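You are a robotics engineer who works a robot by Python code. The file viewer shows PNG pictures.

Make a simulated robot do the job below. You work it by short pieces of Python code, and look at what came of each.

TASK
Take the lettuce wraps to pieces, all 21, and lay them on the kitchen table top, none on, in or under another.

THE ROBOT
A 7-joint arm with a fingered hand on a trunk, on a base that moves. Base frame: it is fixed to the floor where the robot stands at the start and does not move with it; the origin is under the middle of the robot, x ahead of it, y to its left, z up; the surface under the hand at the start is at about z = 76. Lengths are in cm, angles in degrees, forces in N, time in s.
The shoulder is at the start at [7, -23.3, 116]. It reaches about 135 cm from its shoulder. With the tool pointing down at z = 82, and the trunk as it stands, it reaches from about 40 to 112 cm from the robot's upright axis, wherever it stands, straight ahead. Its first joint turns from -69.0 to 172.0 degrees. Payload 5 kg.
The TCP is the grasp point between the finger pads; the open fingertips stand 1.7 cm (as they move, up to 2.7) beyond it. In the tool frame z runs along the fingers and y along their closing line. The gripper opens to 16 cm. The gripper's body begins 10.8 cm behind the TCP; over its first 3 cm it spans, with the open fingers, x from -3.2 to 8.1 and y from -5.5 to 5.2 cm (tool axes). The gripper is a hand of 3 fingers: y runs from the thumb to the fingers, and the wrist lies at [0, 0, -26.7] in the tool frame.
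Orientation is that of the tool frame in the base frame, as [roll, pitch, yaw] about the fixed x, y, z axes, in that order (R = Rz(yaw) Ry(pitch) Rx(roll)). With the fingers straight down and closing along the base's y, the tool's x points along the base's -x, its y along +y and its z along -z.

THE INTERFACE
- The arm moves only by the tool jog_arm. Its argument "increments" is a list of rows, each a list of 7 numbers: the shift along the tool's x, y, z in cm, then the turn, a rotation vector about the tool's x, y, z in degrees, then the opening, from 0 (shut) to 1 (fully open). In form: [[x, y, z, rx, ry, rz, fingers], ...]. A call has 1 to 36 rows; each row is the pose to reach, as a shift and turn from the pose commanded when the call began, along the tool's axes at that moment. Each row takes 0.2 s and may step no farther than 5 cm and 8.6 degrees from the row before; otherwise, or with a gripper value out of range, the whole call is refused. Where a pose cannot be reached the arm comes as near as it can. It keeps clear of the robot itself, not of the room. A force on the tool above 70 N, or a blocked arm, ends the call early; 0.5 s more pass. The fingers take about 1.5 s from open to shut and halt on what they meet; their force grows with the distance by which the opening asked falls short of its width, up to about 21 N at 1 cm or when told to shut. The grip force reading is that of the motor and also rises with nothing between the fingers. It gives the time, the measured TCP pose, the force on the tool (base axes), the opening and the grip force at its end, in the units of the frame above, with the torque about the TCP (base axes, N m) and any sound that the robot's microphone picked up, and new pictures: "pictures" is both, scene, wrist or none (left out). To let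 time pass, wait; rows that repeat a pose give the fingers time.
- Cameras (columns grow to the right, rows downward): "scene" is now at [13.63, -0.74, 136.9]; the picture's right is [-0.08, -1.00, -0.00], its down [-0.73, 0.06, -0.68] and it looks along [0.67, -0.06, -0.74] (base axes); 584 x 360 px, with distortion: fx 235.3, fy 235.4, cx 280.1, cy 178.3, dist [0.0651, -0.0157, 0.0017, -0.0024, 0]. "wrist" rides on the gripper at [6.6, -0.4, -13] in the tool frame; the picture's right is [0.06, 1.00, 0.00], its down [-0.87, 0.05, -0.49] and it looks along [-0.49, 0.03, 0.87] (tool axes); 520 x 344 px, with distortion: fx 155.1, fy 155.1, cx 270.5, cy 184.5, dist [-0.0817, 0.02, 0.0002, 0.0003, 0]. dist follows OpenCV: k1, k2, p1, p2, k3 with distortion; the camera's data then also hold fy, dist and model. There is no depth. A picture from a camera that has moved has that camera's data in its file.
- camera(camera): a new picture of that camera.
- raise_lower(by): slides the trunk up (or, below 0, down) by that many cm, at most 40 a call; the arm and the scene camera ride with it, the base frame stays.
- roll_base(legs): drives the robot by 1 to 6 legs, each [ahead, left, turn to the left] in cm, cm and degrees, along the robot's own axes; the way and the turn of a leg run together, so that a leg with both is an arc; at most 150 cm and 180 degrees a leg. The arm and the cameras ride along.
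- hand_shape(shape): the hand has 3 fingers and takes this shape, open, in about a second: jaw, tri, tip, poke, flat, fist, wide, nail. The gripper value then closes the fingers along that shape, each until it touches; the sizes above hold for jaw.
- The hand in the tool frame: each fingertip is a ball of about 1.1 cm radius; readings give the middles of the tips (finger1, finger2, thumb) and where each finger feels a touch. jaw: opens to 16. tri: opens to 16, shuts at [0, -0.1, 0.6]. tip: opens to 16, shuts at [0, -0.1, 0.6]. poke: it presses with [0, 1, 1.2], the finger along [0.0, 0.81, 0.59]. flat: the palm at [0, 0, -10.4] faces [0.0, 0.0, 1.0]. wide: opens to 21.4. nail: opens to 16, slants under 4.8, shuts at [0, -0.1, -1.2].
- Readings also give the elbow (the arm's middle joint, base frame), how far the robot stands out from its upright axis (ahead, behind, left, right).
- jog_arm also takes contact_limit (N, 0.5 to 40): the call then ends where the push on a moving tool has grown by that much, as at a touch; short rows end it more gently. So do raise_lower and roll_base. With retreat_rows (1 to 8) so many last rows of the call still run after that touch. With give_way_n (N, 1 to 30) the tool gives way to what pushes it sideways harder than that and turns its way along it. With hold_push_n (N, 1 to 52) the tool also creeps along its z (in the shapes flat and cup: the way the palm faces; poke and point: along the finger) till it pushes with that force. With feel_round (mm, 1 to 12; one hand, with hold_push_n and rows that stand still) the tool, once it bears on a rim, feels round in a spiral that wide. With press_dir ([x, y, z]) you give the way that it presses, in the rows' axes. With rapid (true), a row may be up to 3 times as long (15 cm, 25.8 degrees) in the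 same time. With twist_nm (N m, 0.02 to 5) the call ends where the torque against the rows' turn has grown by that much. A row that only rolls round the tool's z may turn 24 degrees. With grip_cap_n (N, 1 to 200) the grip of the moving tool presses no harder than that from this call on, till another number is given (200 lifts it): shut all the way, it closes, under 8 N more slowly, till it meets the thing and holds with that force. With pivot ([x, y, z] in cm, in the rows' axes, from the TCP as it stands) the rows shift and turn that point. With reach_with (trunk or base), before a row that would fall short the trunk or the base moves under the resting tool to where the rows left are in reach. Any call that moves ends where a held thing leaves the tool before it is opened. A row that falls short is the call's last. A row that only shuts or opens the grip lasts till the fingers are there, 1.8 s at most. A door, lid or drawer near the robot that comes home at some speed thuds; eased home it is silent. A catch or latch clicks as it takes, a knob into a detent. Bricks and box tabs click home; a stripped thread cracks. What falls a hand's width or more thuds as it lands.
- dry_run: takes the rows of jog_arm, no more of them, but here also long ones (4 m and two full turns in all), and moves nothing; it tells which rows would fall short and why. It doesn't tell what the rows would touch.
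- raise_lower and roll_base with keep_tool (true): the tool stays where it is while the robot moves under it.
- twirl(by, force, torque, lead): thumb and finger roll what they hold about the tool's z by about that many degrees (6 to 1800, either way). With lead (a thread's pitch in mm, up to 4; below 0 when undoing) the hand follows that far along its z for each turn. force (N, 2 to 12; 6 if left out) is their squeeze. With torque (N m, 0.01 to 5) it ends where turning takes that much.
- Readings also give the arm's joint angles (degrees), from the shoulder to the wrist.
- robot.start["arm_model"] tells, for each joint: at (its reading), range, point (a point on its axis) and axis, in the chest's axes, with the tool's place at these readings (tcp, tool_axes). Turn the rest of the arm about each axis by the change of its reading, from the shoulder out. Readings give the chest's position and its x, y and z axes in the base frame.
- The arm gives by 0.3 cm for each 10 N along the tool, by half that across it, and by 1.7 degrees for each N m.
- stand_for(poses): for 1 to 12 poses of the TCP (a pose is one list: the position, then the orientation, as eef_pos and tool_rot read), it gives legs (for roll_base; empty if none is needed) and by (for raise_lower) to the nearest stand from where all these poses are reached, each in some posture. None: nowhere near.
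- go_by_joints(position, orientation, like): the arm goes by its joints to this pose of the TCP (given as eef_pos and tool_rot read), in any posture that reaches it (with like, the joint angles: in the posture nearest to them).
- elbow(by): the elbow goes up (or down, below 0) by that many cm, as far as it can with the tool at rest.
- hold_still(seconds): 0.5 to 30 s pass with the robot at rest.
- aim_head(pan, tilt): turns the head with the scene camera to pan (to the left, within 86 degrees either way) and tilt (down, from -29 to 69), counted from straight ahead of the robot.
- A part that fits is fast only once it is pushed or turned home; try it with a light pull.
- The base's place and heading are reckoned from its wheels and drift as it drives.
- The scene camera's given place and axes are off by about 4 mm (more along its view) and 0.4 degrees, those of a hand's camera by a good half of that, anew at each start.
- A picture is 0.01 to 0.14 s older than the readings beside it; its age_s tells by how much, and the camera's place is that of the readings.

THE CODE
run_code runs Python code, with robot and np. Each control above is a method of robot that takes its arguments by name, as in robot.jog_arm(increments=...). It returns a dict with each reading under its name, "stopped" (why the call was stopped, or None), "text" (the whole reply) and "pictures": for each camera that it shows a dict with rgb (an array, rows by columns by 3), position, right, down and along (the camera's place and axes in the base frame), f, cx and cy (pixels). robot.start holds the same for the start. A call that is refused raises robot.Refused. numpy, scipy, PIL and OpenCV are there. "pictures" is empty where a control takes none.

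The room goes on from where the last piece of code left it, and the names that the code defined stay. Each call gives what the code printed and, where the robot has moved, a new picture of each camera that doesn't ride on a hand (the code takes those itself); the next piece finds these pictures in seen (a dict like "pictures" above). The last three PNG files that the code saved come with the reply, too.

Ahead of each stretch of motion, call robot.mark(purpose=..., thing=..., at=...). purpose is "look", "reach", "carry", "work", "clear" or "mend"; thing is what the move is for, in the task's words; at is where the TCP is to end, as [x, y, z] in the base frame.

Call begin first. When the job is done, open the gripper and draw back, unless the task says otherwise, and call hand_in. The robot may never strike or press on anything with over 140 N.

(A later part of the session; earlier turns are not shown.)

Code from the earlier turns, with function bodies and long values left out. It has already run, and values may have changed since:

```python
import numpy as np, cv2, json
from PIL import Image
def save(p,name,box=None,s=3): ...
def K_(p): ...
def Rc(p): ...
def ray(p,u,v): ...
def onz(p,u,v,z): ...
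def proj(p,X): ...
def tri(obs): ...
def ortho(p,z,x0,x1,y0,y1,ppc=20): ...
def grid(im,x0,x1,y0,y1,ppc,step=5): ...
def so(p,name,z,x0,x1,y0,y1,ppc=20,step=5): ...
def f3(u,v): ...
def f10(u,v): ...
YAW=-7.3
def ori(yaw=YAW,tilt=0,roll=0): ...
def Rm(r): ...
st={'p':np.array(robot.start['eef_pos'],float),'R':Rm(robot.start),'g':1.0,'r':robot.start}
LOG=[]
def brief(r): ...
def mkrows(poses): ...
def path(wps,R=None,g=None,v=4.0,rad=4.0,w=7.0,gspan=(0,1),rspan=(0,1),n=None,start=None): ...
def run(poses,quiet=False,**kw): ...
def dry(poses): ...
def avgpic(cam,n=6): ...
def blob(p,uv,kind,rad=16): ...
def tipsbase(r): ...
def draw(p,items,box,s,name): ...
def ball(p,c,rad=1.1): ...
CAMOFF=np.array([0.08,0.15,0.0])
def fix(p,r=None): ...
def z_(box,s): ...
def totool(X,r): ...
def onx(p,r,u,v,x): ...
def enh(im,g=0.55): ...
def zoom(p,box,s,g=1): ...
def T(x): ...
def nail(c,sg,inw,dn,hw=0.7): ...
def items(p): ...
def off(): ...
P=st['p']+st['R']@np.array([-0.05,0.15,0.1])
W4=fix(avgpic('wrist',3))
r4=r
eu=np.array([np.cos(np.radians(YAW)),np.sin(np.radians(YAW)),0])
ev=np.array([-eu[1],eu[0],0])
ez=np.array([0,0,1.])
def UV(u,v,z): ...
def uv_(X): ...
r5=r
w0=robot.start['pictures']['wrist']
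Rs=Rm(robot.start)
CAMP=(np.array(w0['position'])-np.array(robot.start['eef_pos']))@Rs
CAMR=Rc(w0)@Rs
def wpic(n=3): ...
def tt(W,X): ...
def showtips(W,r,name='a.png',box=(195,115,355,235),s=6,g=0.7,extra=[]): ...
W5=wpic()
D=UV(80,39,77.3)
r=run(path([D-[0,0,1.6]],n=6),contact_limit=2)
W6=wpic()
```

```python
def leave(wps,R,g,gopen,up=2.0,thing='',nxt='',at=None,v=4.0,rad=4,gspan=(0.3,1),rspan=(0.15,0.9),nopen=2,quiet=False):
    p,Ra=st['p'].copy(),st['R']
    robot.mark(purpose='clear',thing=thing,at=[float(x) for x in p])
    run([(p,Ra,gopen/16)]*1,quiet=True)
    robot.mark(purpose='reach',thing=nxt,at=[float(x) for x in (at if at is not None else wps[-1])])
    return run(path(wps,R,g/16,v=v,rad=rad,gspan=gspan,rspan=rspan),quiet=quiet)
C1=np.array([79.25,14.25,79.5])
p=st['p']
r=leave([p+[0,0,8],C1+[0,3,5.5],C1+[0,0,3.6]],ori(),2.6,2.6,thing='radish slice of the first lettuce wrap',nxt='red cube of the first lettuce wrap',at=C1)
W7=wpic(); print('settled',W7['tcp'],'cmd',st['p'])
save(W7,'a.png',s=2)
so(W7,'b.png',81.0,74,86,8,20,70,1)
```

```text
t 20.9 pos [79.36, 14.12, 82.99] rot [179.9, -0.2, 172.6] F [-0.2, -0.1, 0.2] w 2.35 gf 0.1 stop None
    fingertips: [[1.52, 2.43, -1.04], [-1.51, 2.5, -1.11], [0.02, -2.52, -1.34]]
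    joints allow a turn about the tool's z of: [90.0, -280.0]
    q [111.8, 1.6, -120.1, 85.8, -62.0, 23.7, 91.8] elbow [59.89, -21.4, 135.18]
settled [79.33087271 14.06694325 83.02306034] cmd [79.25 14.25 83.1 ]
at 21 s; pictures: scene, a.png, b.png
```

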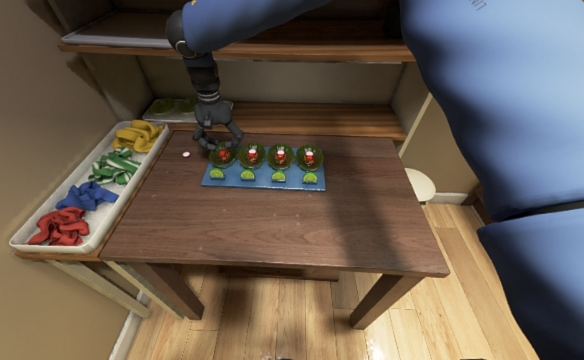

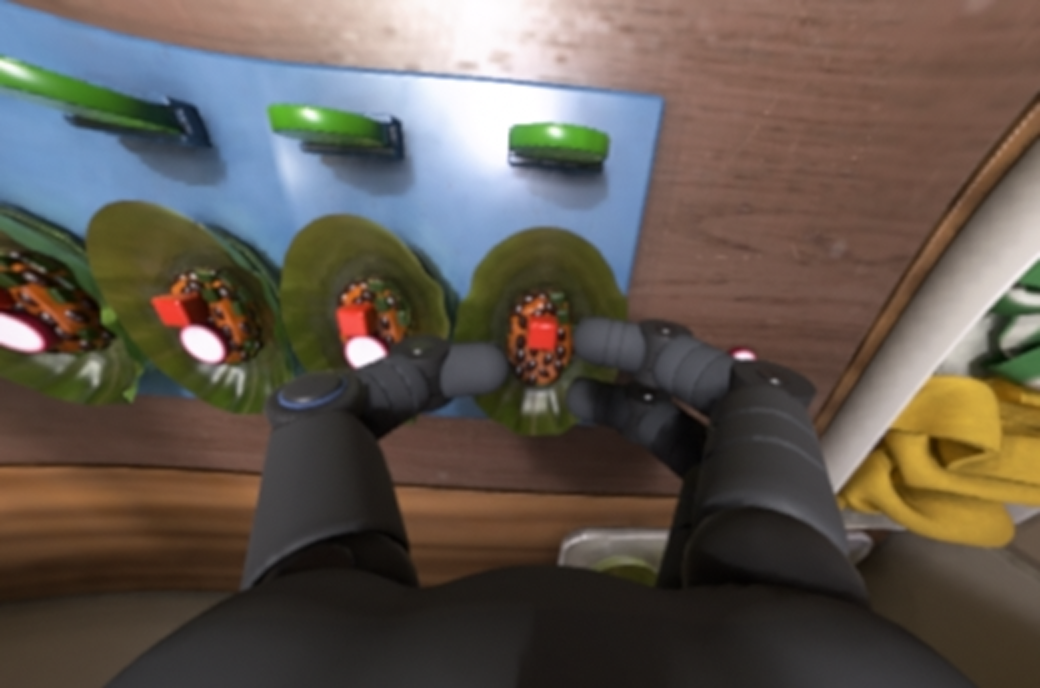

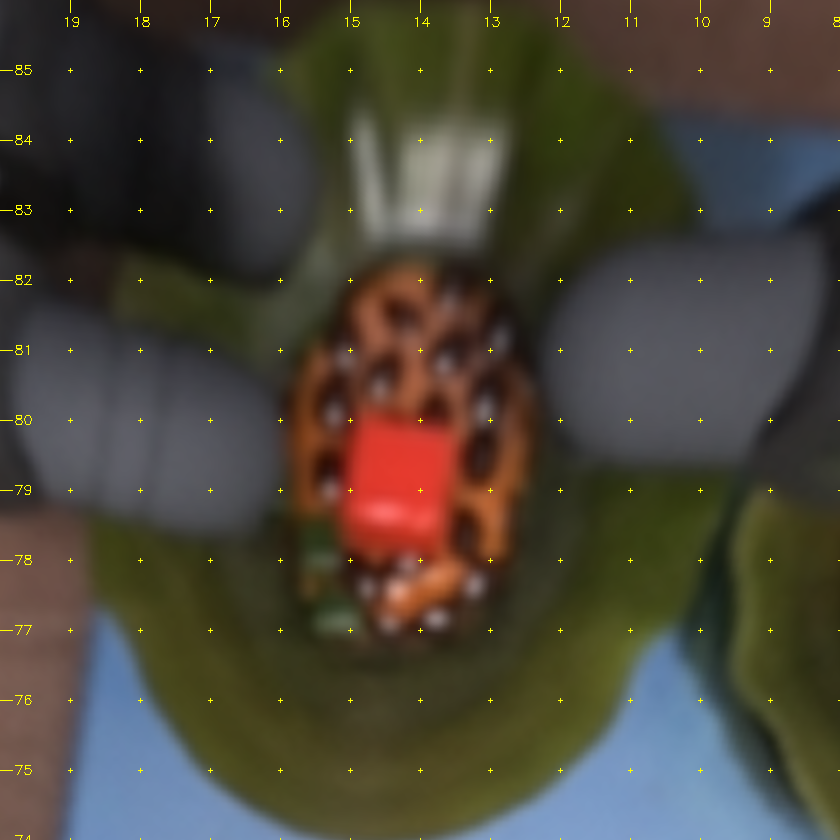

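```python
def descend(W,tgt,R=None,g=None,n=None,cl=3,**kw):
    o=W['tcp']-st['p']
    return run(path([np.array(tgt)-o],R,None if g is None else g/16,n=n or 5,**kw),**({'contact_limit':cl} if cl else {}))
r=descend(W7,[79.3,14.2,79.6],cl=2.5)
W8=wpic(); print('settled',W8['tcp'],'cmd',st['p'])
def sq(c,h,yaw=YAW):
    a=np.array([np.cos(np.radians(yaw)),np.sin(np.radians(yaw)),0]); b=np.array([-a[1],a[0],0])
    return np.array([c+h*(i*a+j*b) for i,j in [(1,1),(1,-1),(-1,-1),(-1,1)]])
showtips(W8,r,extra=[(sq(np.array([79.3,14.28,81.0]),0.72),(255,255,0))],s=8)
print(tt(W8,[79.3,14.28,81.0]))
```

```text
t 22.8 pos [79.32, 14.31, 79.68] rot [179.9, -0.2, 172.6] F [-0.2, 0.5, -0.1] w 2.35 gf 0.1 stop None
    fingertips: [[1.52, 2.43, -1.04], [-1.51, 2.5, -1.11], [0.02, -2.52, -1.34]]
    joints allow a turn about the tool's z of: [90.0, -280.0]
    q [109.4, 1.3, -120.6, 85.4, -61.2, 21.5, 91.9] elbow [60.77, -21.26, 132.83]
settled [79.21238333 14.1815018  79.58434045] cmd [79.21912729 14.38305675 79.67693966]
[-0.07030018  0.1139903  -1.41546269]
at 23 s; pictures: scene, a.png
```

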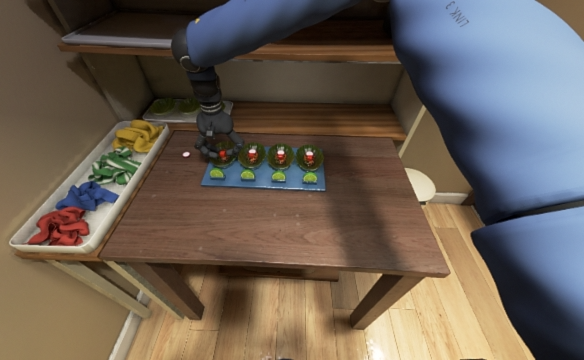

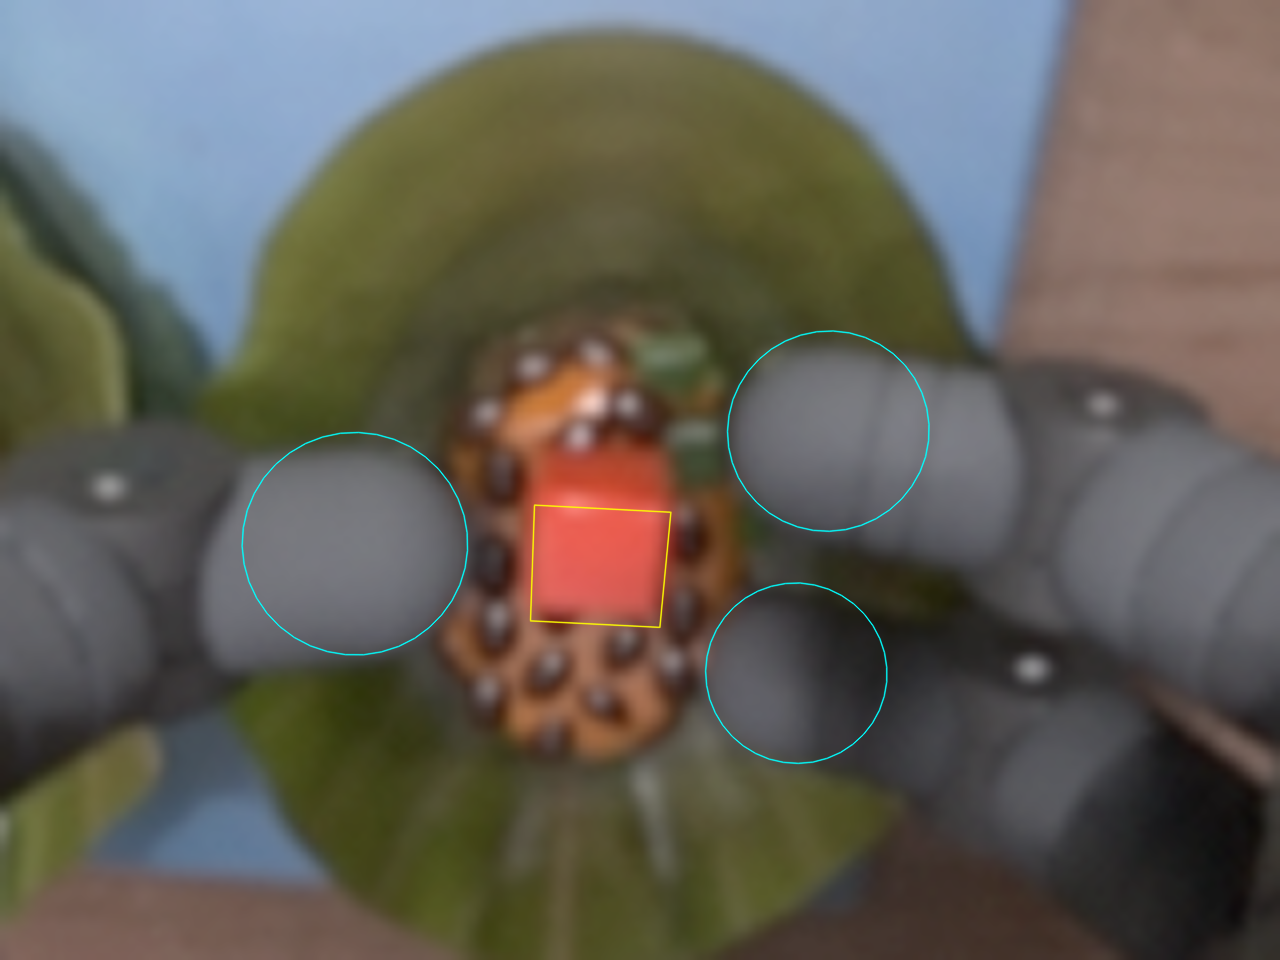

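```python
a,_=blob(W6,(270,180),'white',22)
print('held radish in tool frame',[np.round(tt(W6,onz(W6,*a,W6['tcp'][2]+dz)),2) for dz in (0.2,0.35)])
P=st['p']
r=run([(P,st['R'],0.3/16),(P,st['R'],0.3/16)],grip_cap_n=3)
W9=wpic(); print('settled',W9['tcp'],'cmd',st['p'])
showtips(W9,r,s=7)
```

```text
held radish in tool frame [array([-0.07,  0.33, -0.2 ]), array([ 0.  ,  0.32, -0.35])]
t 24.3 pos [79.32, 14.3, 79.7] rot [179.9, -0.2, 172.5] F [-1.1, 0.4, 0.0] w 0.91 gf 3.2 stop None
    mean force: [-0.08, 0.02, 0.23]
    fingertips: [[1.46, 1.39, -1.02], [-1.47, 1.38, -1.19], [0.0, -1.78, -1.27]]
    touch: [[0.8, 0.8, -1.09], [-0.82, 0.81, -1.18], [-0.03, -0.8, -1.34]]
    joints allow a turn about the tool's z of: [90.0, -280.0]
    q [109.4, 1.3, -120.6, 85.4, -61.2, 21.5, 91.9] elbow [60.77, -21.26, 132.83]
settled [79.20539234 14.17457355 79.60572421] cmd [79.21912729 14.38305675 79.67693966]
at 24 s; pictures: scene, a.png
```

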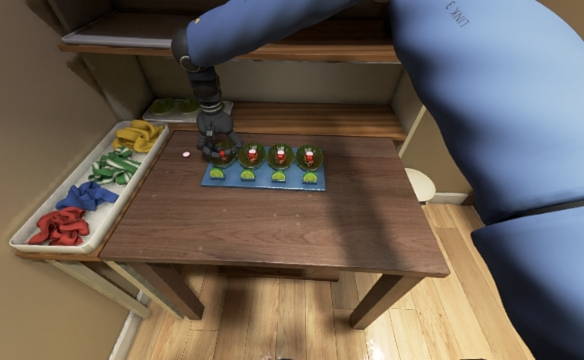

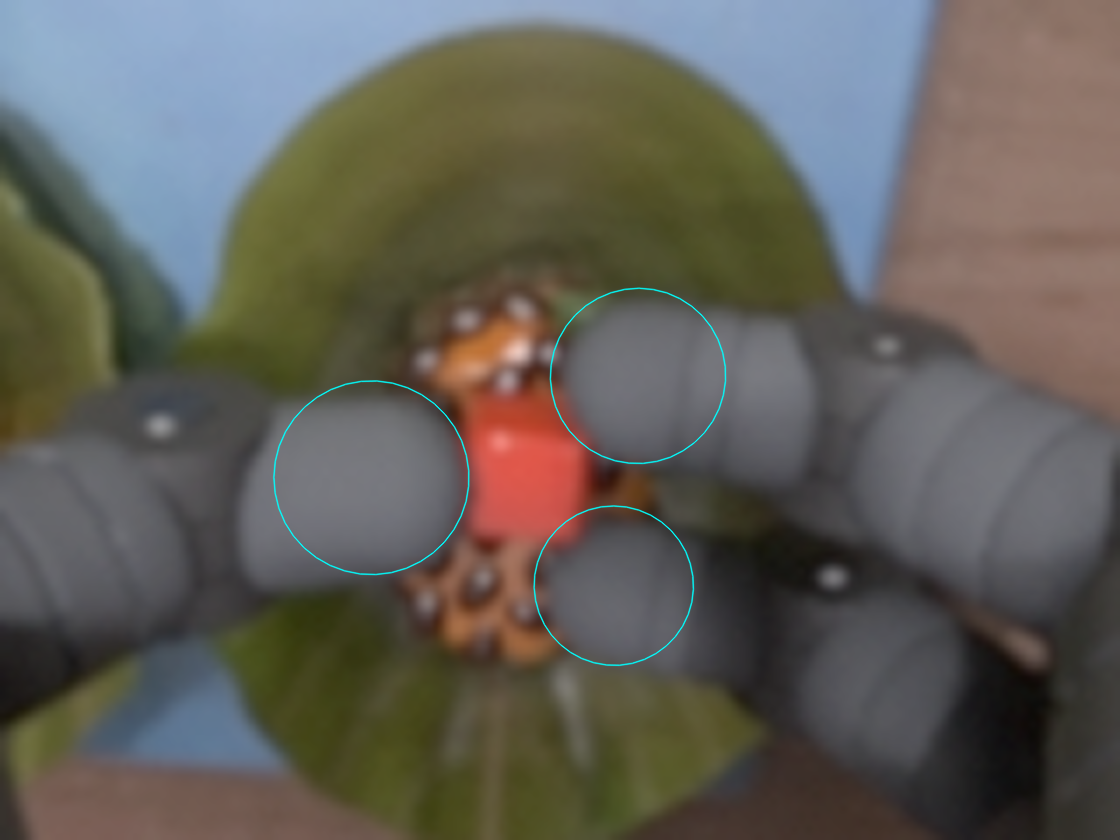

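```python
CAMP=np.array([6.6,-0.42,-12.99]); CAMOFF=np.array([0.1,0.07,0.0])
def carry(D,thing,zc=83.5,R=None,pre=1.0,v=3.5,rad=4,cl=2,mid=None,rspan=(0.2,0.85),over=0.5):
    """D: TCP pose at which the thing should touch the table"""
    robot.mark(purpose='carry',thing=thing,at=[float(x) for x in D])
    p=st['p']; wps=[np.r_[p[:2],zc]]+(mid or [])+[np.r_[D[:2],min(zc,D[2]+7)],D+[0,0,pre]]
    r=run(path(wps,R,rad=rad,v=v,rspan=rspan))
    if r['stopped']: return r
    return run(path([D-[0,0,over]],n=4),contact_limit=cl)
r=carry(UV(73.5,39,76.1),'red cube of the first lettuce wrap',zc=84)
W=wpic(); showtips(W,r,s=5)
```

```text
t 27.2 pos [78.0, 29.17, 76.96] rot [180.0, -0.1, 172.6] F [0.4, -0.1, -0.6] w 0.87 gf 3.1 stop None
    fingertips: [[1.46, 1.39, -1.02], [-1.47, 1.38, -1.19], [0.0, -1.78, -1.27]]
    touch: [[0.84, 0.77, -1.1], [-0.78, 0.81, -1.1], [0.06, -0.63, -1.27]]
    joints allow a turn about the tool's z of: [90.0, -290.0]
    q [105.9, -13.2, -120.2, 71.3, -61.9, 25.0, 94.1] elbow [59.52, -7.29, 129.0]
t 28.5 pos [77.81, 29.24, 76.14] rot [180.0, -0.2, 172.6] F [-0.3, -0.2, -0.6] w 0.82 gf 2.6 stop stopped in row 4: the force on the tool changed by as much as was asked; the commanded pose now lies on the row's line, as far along as the tool got
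    fingertips: [[1.46, 1.39, -1.02], [-1.5, 1.44, -1.07], [0.0, -1.78, -1.27]]
    touch: [[0.82, 0.75, -1.16], [-0.76, 0.94, -1.15], [-0.03, -0.7, -1.25]]
    joints allow a turn about the tool's z of: [90.0, -130.0]
    stopped in row 4: the force on the tool changed by as much as was asked; the commanded pose now lies on the row's line, as far along as the tool got
    q [105.2, -13.2, -120.3, 71.1, -61.8, 24.5, 94.0] elbow [59.56, -7.29, 128.46]
at 29 s; pictures: scene, a.png
```

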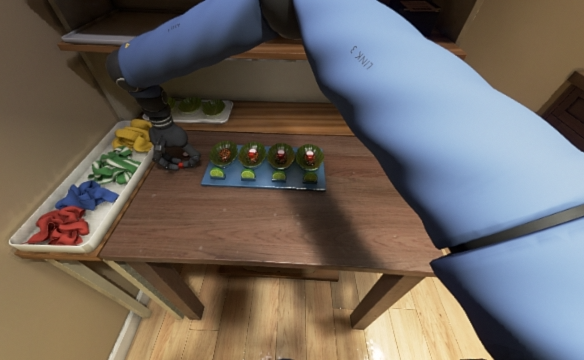

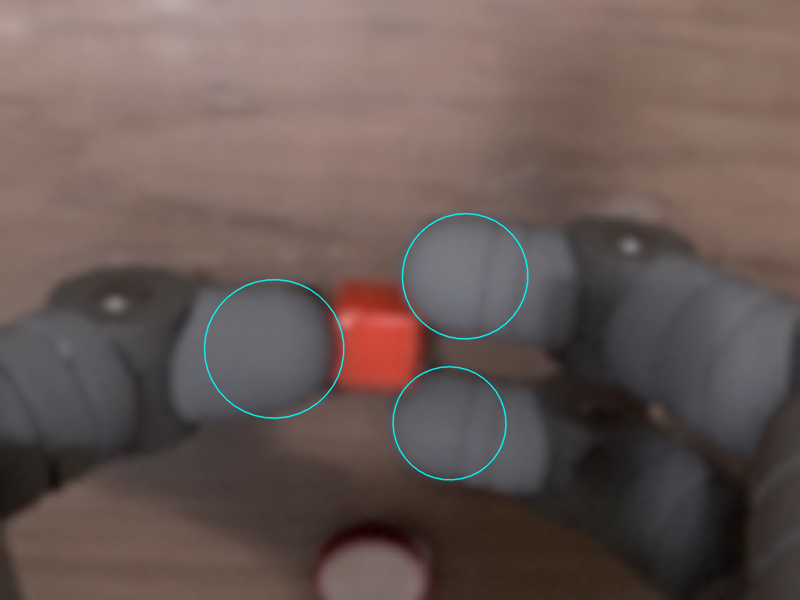

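```python
def showtips(W,r,name='a.png',box=(195,115,355,235),s=6,g=0.7,extra=[]):
    We=dict(W,rgb=enh(W['rgb'],g)); tp=W['tcp']+np.array(r['fingertips'])@W['Rt'].T
    return draw(We,[(ball(W,c,rad),(0,255,255)) for c,rad in zip(tp,[.92,.92,1.05])]+extra,box,s,name)
def circ(c,r): 
    t=np.linspace(0,2*np.pi,40); return np.array(c)+r*np.c_[np.cos(t),np.sin(t),0*t]
def meas_rad(W,guess):
    a,cn=blob(W,proj(W,[guess[0],guess[1],80.15])[0],'white',22)
    Q=np.array([onz(W,*q,80.15) for q in cn[::4]]); e=cv2.fitEllipse(Q[:,:2].astype(np.float32)); print('radish',np.round(e[0],2),np.round(e[1],2))
    return np.array([*e[0],80.15])
G=np.array([80.0,3.85,79.85]); p=st['p']
r=leave([np.r_[p[:2],84],G+[0,0,4.6],G+[0,0,2.6]],ori(-30),2.6,2.6,thing='red cube of the first lettuce wrap',nxt='radish slice of the second lettuce wrap',at=G)
W=wpic(); print('settled',W['tcp'],'cmd',st['p'])
X=meas_rad(W,G)
showtips(W,r,extra=[(circ(X,1.3),(255,255,0))])
```

```text
t 33.4 pos [80.14, 3.82, 82.5] rot [-179.8, 0.2, 150.1] F [0.6, -0.6, 0.4] w 2.47 gf 0.2 stop None
    fingertips: [[1.53, 2.38, -1.12], [-1.48, 2.44, -1.09], [0.05, -2.49, -1.3]]
    joints allow a turn about the tool's z of: [70.0, -290.0]
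    q [110.8, 11.5, -118.5, 91.4, -65.6, 19.4, 108.9] elbow [59.45, -31.43, 133.73]
settled [80.15684527  3.77761468 82.67329193] cmd [80.    3.85 82.45]
radish [79.89  3.71] [2.38 2.41]
at 33 s; pictures: scene, a.png
```

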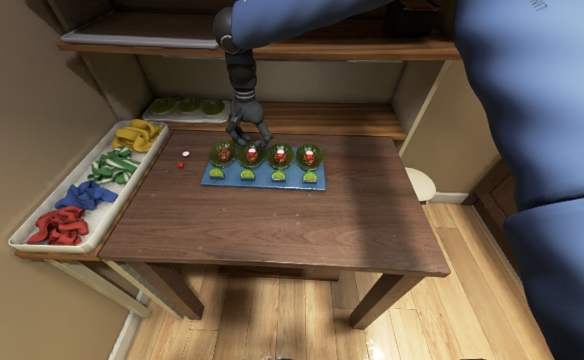

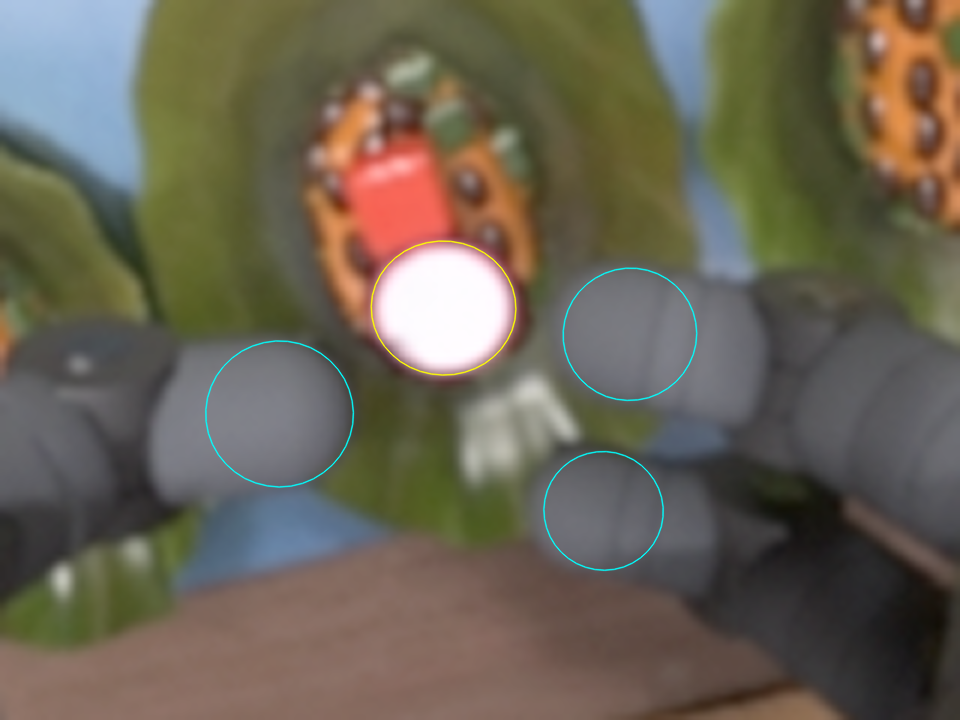

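```python
def pinch(W,X,zt,yc,meas,cap,ask=0.3,tol=0.6):
    tgt=np.r_[X[:2],zt]-yc*st['R'][:,1]
    r=descend(W,tgt,cl=2.5,n=4)
    if r['stopped']: return None
    W2=wpic(2); X2=meas(W2,X)
    e=np.r_[X2[:2],zt]-yc*st['R'][:,1]-W2['tcp']; print('error left',np.round(e,2))
    if np.linalg.norm(e)>tol: return None
    P=st['p']+e
    return run([(P,st['R'],st['g']-0.35/16),(P,st['R'],ask/16)],grip_cap_n=cap)
def held(r,w0,w1): return r is not None and r['stopped'] is None and w0<r['grip_width']<w1 and r['grip_force']>1.5
r=pinch(W,X,79.75,0.12,meas_rad,4)
W=wpic(2); showtips(W,st['r'],s=5)
if held(r,1.1,1.7):
    r=carry(UV(67,39,76.15),'radish slice of the second lettuce wrap',zc=84)
    W=wpic(2); showtips(W,r,'b.png',s=5)
```

```text
t 35.1 pos [79.78, 3.58, 79.55] rot [-179.8, 0.1, 150.1] F [-0.2, 1.5, 0.3] w 2.47 gf 0.0 stop None
    fingertips: [[1.53, 2.38, -1.12], [-1.48, 2.44, -1.09], [0.05, -2.49, -1.3]]
    joints allow a turn about the tool's z of: [70.0, -290.0]
    q [108.6, 11.7, -118.9, 91.6, -64.8, 17.1, 109.1] elbow [60.31, -31.6, 131.7]
radish [80.03  3.76] [2.36 2.39]
error left [ 0.02  0.03 -0.03]
t 36.4 pos [79.79, 3.58, 79.56] rot [-179.8, 0.2, 150.1] F [1.1, -1.5, 0.5] w 1.4 gf 3.8 stop None
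    fingertips: [[1.47, 1.65, -1.2], [-1.5, 1.66, -1.11], [-0.06, -1.98, -1.45]]
    touch: [[0.86, 0.95, -0.21], [-0.92, 0.9, -0.13], [-0.06, -1.26, -0.26]]
    joints allow a turn about the tool's z of: [70.0, -290.0]
    q [108.6, 11.7, -118.9, 91.6, -64.8, 17.1, 109.1] elbow [60.31, -31.6, 131.7]
t 39.7 pos [71.5, 30.44, 79.57] rot [-179.9, -0.2, 150.0] F [-0.8, 0.6, 0.4] w 0.21 gf 0.1 stop stopped in row 14: the held thing left the tool; the commanded pose is now the measured one
    fingertips: [[1.51, 1.11, -1.09], [-1.49, 0.99, -1.07], [-0.02, -1.32, -1.32]]
    joints allow a turn about the tool's z of: [50.0, -160.0]
    stopped in row 14: the held thing left the tool; the commanded pose is now the measured one
    q [105.9, -11.2, -112.4, 79.2, -67.7, 19.9, 121.2] elbow [59.7, -9.03, 129.37]
at 40 s; pictures: scene, a.png, b.png
```

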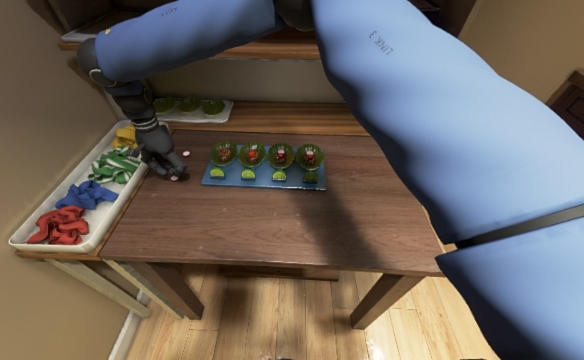

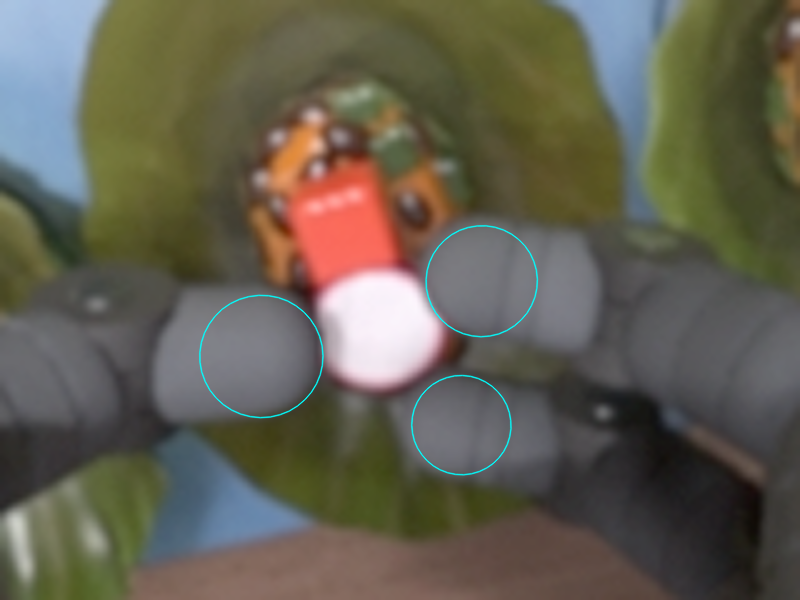

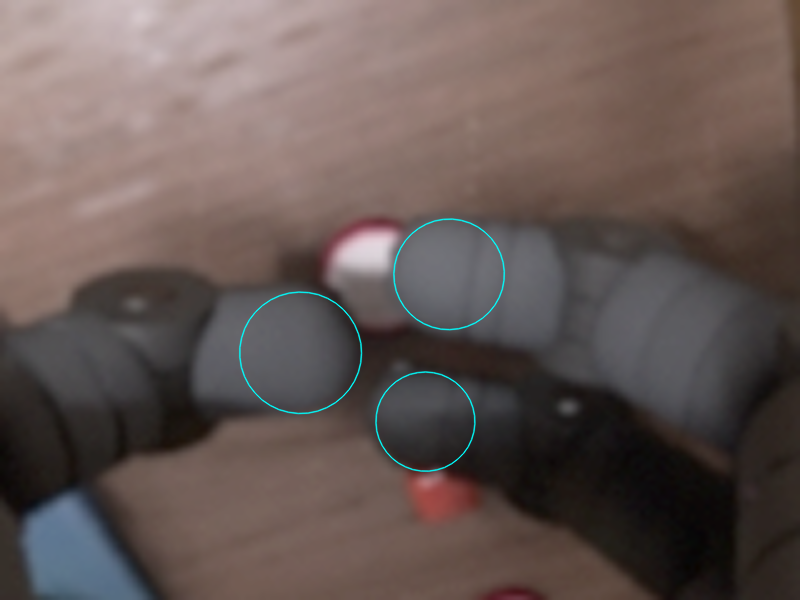

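```python
G=np.array([77.8,4.1,79.6]); p=st['p']
robot.mark(purpose='reach',thing='red cube of the second lettuce wrap',at=list(G))
r=run(path([np.r_[p[:2],85],G+[0,0,5],G+[0,0,3.2]],ori(),2.6/16,gspan=(0.1,0.7),rspan=(0.1,0.9)))
W=wpic(); print('settled',W['tcp'],'cmd',st['p']); W10=W
save(W,'a.png',s=2.5)
def meas_cube(W,guess,zt=81.2,show=None):
    x0,x1,y0,y1=guess[0]-3,guess[0]+3,guess[1]-3,guess[1]+3; ppc=40
    im=ortho(W,zt,x0,x1,y0,y1,ppc).astype(float); R_,G_,B_=im[...,0],im[...,1],im[...,2]
    m=((R_>2.3*G_)&(R_>90)&(G_<1.6*B_+8)).astype(np.uint8); m=cv2.morphologyEx(m,cv2.MORPH_OPEN,np.ones((15,15),np.uint8))
    n,lab,s_,c=cv2.connectedComponentsWithStats(m); i=1+np.argmax(s_[1:,4]); rr,cc=np.nonzero(lab==i)
    Q=np.c_[x1-rr/ppc,y1-cc/ppc].astype(np.float32)
    u=Q@eu[:2]; v=Q@ev[:2]; u1=np.percentile(u,99); v0,v1=np.percentile(v[u>u1-1.2],[1,99])
    X=UV(u1-0.74,(v0+v1)/2,zt); print('cube',np.round(X,2),'width',round(v1-v0,2),'len',round(u1-np.percentile(u,1),2))
    return X
X=meas_cube(W,G)
showtips(W,r,'b.png',extra=[(sq(X,0.8),(255,255,0))])
Image.fromarray(np.vstack([np.hstack([grid(ortho(P,z,75,85,10,18,55),75,85,10,18,55,1) for P in (W7,W10)]) for z in (79.6,)])).save('c.png')
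```

```text
t 42.5 pos [77.79, 3.49, 82.79] rot [179.9, -0.1, 172.9] F [-0.6, 0.3, -0.6] w 2.35 gf 0.0 stop None
    fingertips: [[1.51, 2.42, -1.12], [-1.54, 2.3, -1.12], [0.01, -2.47, -1.24]]
    joints allow a turn about the tool's z of: [90.0, -270.0]
    q [112.8, 12.2, -120.0, 95.6, -63.0, 19.7, 89.3] elbow [58.5, -32.07, 135.52]
settled [77.81697495  3.46553193 82.85548072] cmd [77.8  4.1 82.8]
cube [77.58  3.94 81.2 ] width 1.55 len 1.81
at 42 s; pictures: scene, a.png, b.png, c.png
```

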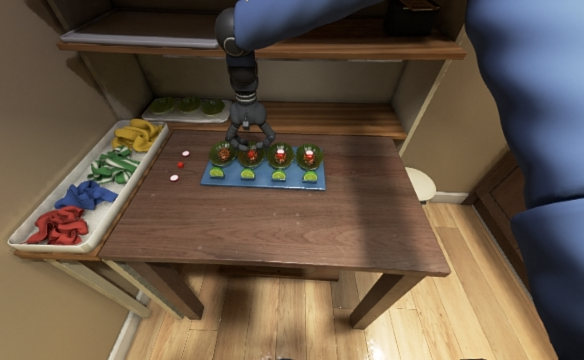

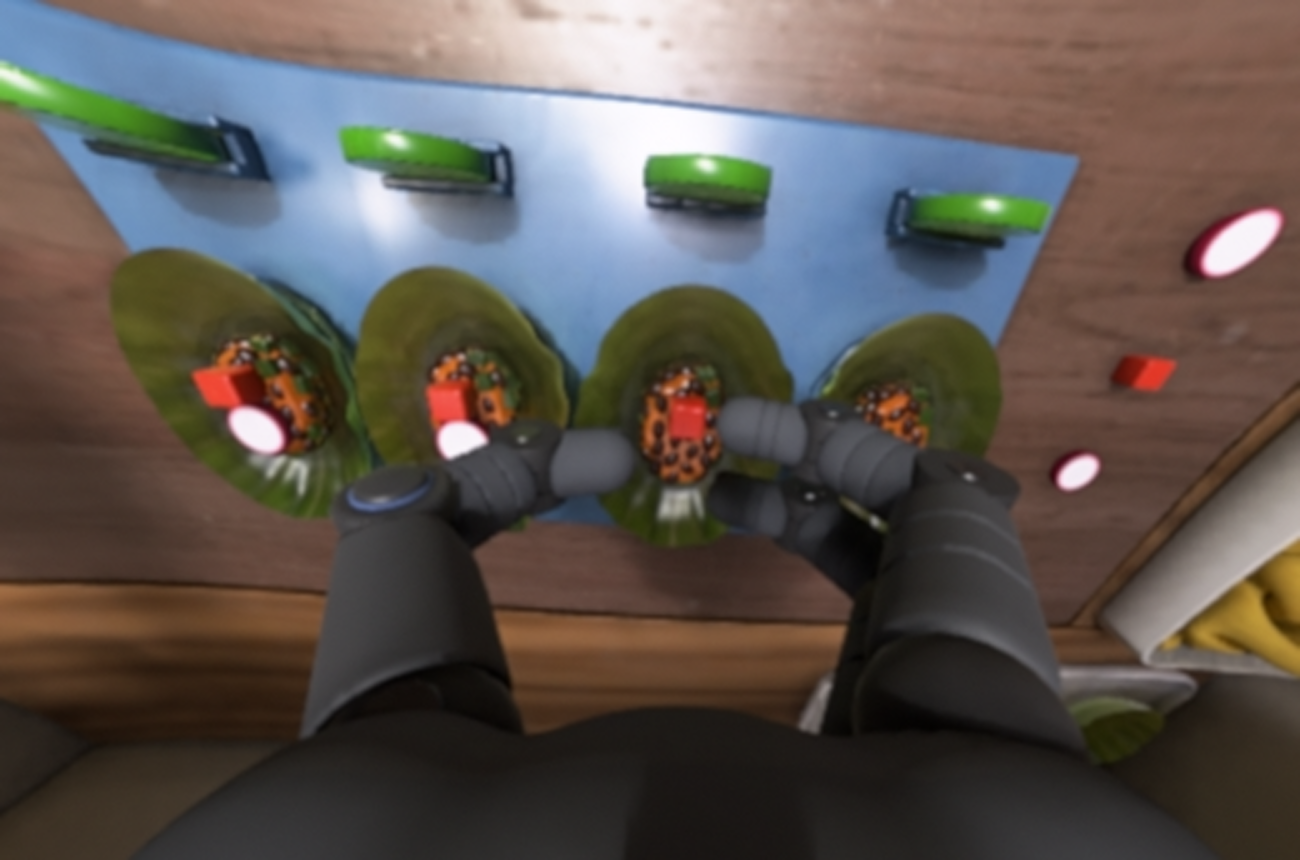

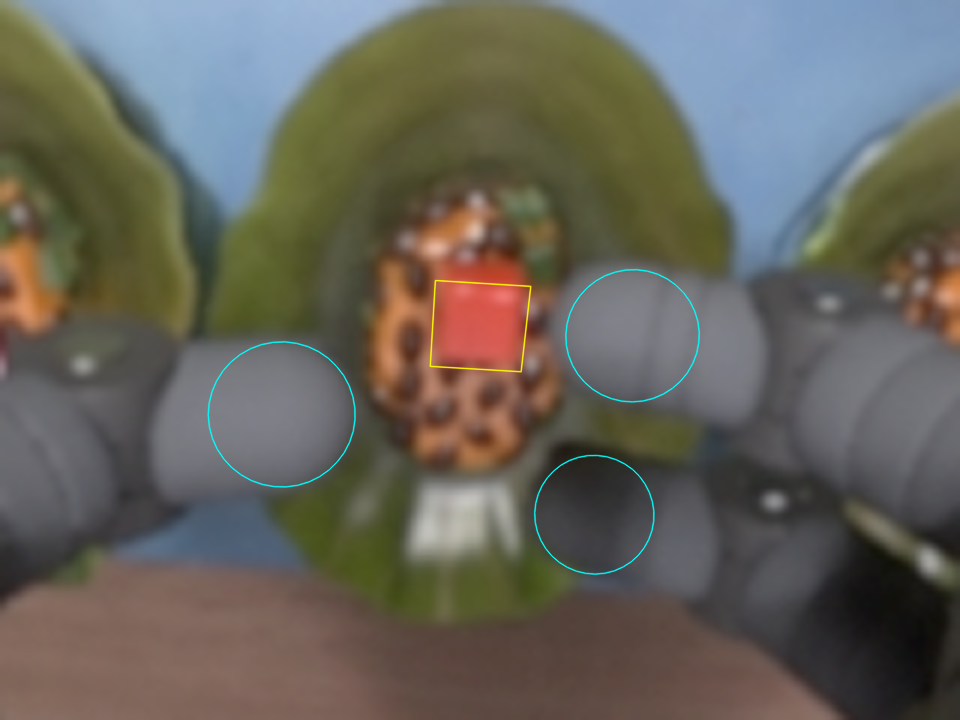

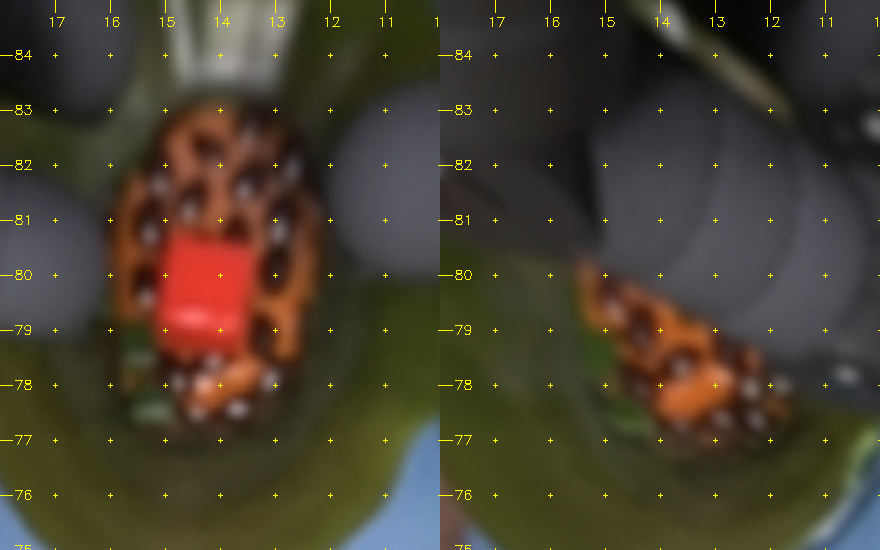

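```python
def sync(W):
    m=0.5*(W['tcp']-[0.03,0.01,0.09]+np.array(st['r']['eef_pos']))
    print('sync',np.round(m-st['p'],2)); st['p']=m
    return m
def pinch(W,X,zt,yc,meas,cap,ask=0.3,tol=0.6,g=None):
    m=sync(W); X=X+(m-W['tcp'])*[1,1,0]
    tgt=np.r_[X[:2],zt]-yc*st['R'][:,1]
    r=run(path([tgt],None,None if g is None else g/16,n=4,gspan=(0,0.5)),contact_limit=2.5)
    if r['stopped']: return None
    W2=wpic(2); X2=meas(W2,X); st['W']=W2
    e=np.r_[X2[:2],zt]-yc*st['R'][:,1]-W2['tcp']; e[2]=0; print('error left',np.round(e,2),'z',W2['tcp'][2])
    if np.linalg.norm(e)>tol: return None
    P=st['p']+e
    return run([(P,st['R'],st['g']-0.35/16),(P,st['R'],ask/16)],grip_cap_n=cap)
r=pinch(W,X,79.62,0.0,meas_cube,3,ask=0.2)
W=wpic(2); showtips(W,st['r'],s=5)
if held(r,0.7,1.2):
    r=carry(UV(60.5,39,76.05),'red cube of the second lettuce wrap',zc=84.5)
    W=wpic(2); showtips(W,r,'b.png',s=5)
```

```text
sync [-0.01 -0.63 -0.02]
t 44.2 pos [77.65, 4.26, 79.78] rot [179.9, -0.1, 172.9] F [-0.4, 0.6, 0.5] w 2.35 gf 0.0 stop None
    fingertips: [[1.51, 2.42, -1.12], [-1.54, 2.3, -1.12], [0.01, -2.47, -1.24]]
    joints allow a turn about the tool's z of: [90.0, -270.0]
    q [110.6, 11.1, -121.0, 95.0, -61.5, 17.7, 90.0] elbow [59.76, -31.15, 133.96]
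cube [77.52  4.05 81.2 ] width 1.53 len 2.03
error left [-0.06 -0.34  0.  ] z 79.86670992695753
t 45.5 pos [77.49, 4.08, 79.7] rot [179.9, -0.1, 172.9] F [0.9, -0.1, 0.6] w 0.93 gf 3.0 stop None
    fingertips: [[1.5, 0.97, -1.12], [-1.52, 1.6, -1.2], [-0.07, -1.98, -1.35]]
    joints allow a turn about the tool's z of: [90.0, -270.0]
    q [110.7, 11.5, -121.1, 95.3, -61.5, 17.6, 89.9] elbow [59.64, -31.57, 133.79]
t 49.6 pos [65.07, 31.3, 77.16] rot [179.8, -0.1, 172.8] F [0.1, -0.4, -0.2] w 0.41 gf 2.8 stop None
    fingertips: [[1.46, 0.47, -1.29], [-1.51, 1.47, -1.12], [-0.06, -1.54, -1.26]]
    touch: [-, [-1.34, 0.69, -1.26], [-0.43, -0.68, -1.1]]
    joints allow a turn about the tool's z of: [70.0, -140.0]
    q [106.4, -11.9, -113.3, 87.4, -63.9, 16.9, 107.1] elbow [59.46, -8.48, 129.69]
t 51.0 pos [65.16, 31.33, 76.24] rot [179.9, -0.1, 172.8] F [0.5, 0.3, 1.3] w 0.37 gf 2.3 stop stopped in row 4: the force on the tool changed by as much as was asked; the commanded pose now lies on the row's line, as far along as the tool got
    fingertips: [[1.46, 0.47, -1.29], [-1.46, 1.49, -1.17], [-0.06, -1.54, -1.26]]
    touch: [-, [-1.1, 0.69, -0.92], [-0.28, -0.67, -1.32]]
    joints allow a turn about the tool's z of: [70.0, -140.0]
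    stopped in row 4: the force on the tool changed by as much as was asked; the commanded pose now lies on the row's line, as far along as the tool got
    q [106.4, -12.1, -114.2, 87.4, -62.9, 17.0, 107.4] elbow [59.42, -8.2, 129.56]
at 51 s; pictures: scene, a.png, b.png
```

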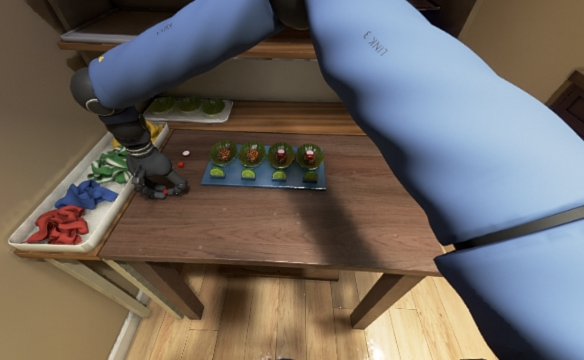

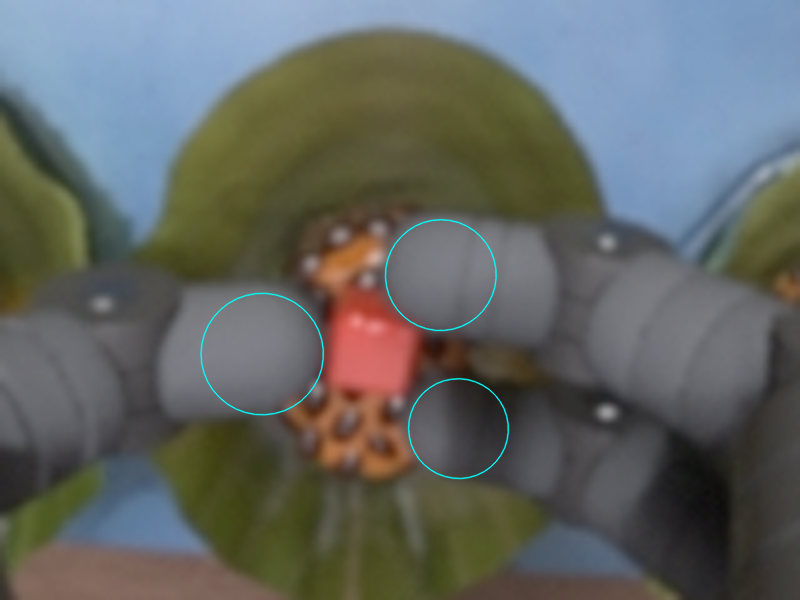

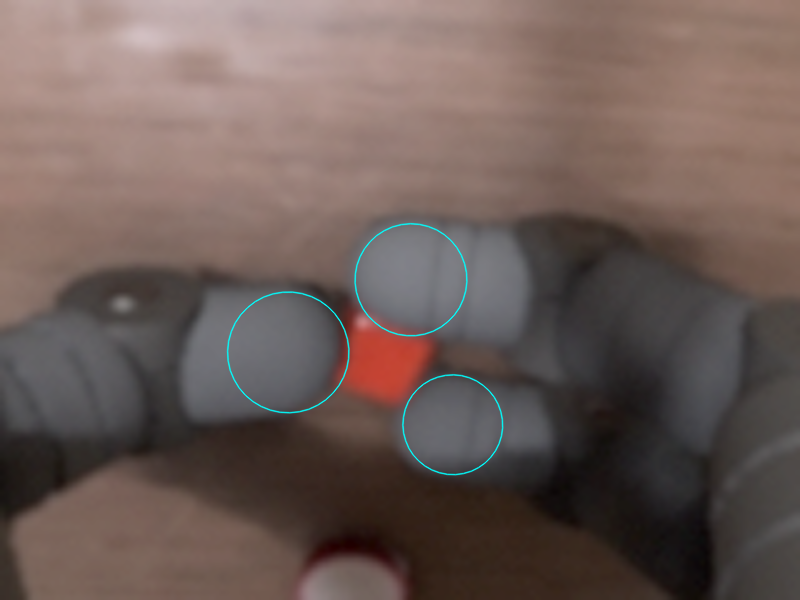

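```python
for q in LOG: print(q['t'],q['robot x, y, heading'],q['chest position'],q['chest axes'][0],q['trunk travel left (down, up)'])
G=np.array([78.5,-6.35,79.5]); p=st['p']
r=leave([np.r_[p[:2],85.5],G+[0,0,5.5],G+[0,0,2.8]],ori(-30),2.6,2.8,thing='red cube of the second lettuce wrap',nxt='radish slice of the third lettuce wrap',at=G)
W=wpic(); print('settled',W['tcp'],'cmd',st['p']); W11=W
X=meas_rad(W,G)
showtips(W,r,extra=[(circ(X,1.3),(255,255,0))])
save(W,'b.png',s=2.5)
```

```text
4.1 [0.32, -0.1, -0.1] [0.57, -0.02, 115.98] [1.0, 0.0, -0.0052] [-55.0, 39.0]
6.9 [0.32, -0.1, -0.1] [0.66, -0.18, 115.83] [1.0, 0.0, -0.0052] [-55.0, 39.0]
10.2 [0.32, -0.1, -0.1] [0.68, -0.18, 115.83] [1.0, 0.0, -0.0053] [-55.0, 39.0]
11.5 [0.32, -0.1, -0.1] [0.68, -0.18, 115.83] [1.0, 0.0, -0.0053] [-55.0, 39.0]
12.8 [0.32, -0.1, -0.1] [0.66, -0.18, 115.82] [1.0, 0.0, -0.0052] [-55.0, 39.0]
15.2 [0.32, -0.1, -0.1] [0.61, -0.05, 116.21] [1.0, 0.0001, -0.0053] [-55.0, 39.0]
16.9 [0.32, -0.1, -0.1] [0.63, -0.02, 116.14] [1.0, 0.0, -0.0054] [-55.3, 38.7]
18.1 [0.32, -0.1, -0.1] [0.63, -0.02, 116.14] [1.0, 0.0, -0.0053] [-55.3, 38.7]
20.9 [0.32, -0.1, -0.1] [0.62, -0.22, 116.15] [1.0, -0.0001, -0.0052] [-55.3, 38.7]
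22.8 [0.32, -0.1, -0.1] [0.63, -0.22, 116.15] [1.0, 0.0, -0.0053] [-55.3, 38.7]
24.3 [0.32, -0.1, -0.1] [0.63, -0.22, 116.15] [1.0, 0.0, -0.0052] [-55.3, 38.7]
27.2 [0.32, -0.1, -0.1] [0.62, 0.05, 115.91] [1.0, 0.0, -0.0051] [-55.3, 38.7]
28.5 [0.32, -0.1, -0.1] [0.63, 0.05, 115.9] [1.0, 0.0, -0.0052] [-55.0, 39.0]
29.9 [0.32, -0.1, -0.1] [0.62, 0.05, 115.91] [1.0, 0.0, -0.0051] [-55.0, 39.0]
33.4 [0.32, -0.1, -0.1] [0.6, -0.27, 115.87] [1.0, 0.0, -0.0052] [-55.0, 39.0]
35.1 [0.32, -0.1, -0.1] [0.61, -0.28, 115.87] [1.0, 0.0, -0.0053] [-55.0, 39.0]
36.4 [0.32, -0.1, -0.1] [0.61, -0.28, 115.87] [1.0, 0.0, -0.0052] [-55.0, 39.0]
39.7 [0.32, -0.1, -0.1] [0.51, -0.04, 115.84] [1.0, 0.0002, -0.0046] [-54.9, 39.1]
42.5 [0.32, -0.1, -0.1] [0.58, -0.3, 115.73] [1.0, -0.0001, -0.0052] [-54.9, 39.1]
44.2 [0.32, -0.1, -0.1] [0.65, -0.23, 115.89] [1.0, 0.0, -0.0052] [-54.9, 39.1]
45.5 [0.32, -0.1, -0.1] [0.64, -0.24, 115.89] [1.0, 0.0, -0.0051] [-54.9, 39.1]
49.6 [0.32, -0.1, -0.1] [0.57, -0.01, 116.02] [1.0, 0.0, -0.0048] [-54.9, 39.1]
51.0 [0.32, -0.1, -0.1] [0.41, -0.05, 115.49] [1.0, 0.0, -0.0047] [-54.7, 39.3]
t 56.9 pos [78.48, -6.27, 82.5] rot [180.0, 0.1, 149.9] F [-0.5, -0.3, -0.2] w 2.69 gf 0.2 stop None
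    fingertips: [[1.51, 2.4, -1.11], [-1.45, 2.37, -1.25], [-0.07, -2.53, -1.3]]
    joints allow a turn about the tool's z of: [70.0, -290.0]
    q [112.0, 21.4, -119.5, 98.8, -66.2, 16.8, 105.8] elbow [57.57, -40.54, 134.01]
settled [78.41779068 -6.22161002 82.44858036] cmd [78.5  -6.35 82.3 ]
radish [78.34 -6.43] [2.36 2.38]
at 57 s; pictures: scene, a.png, b.png
```

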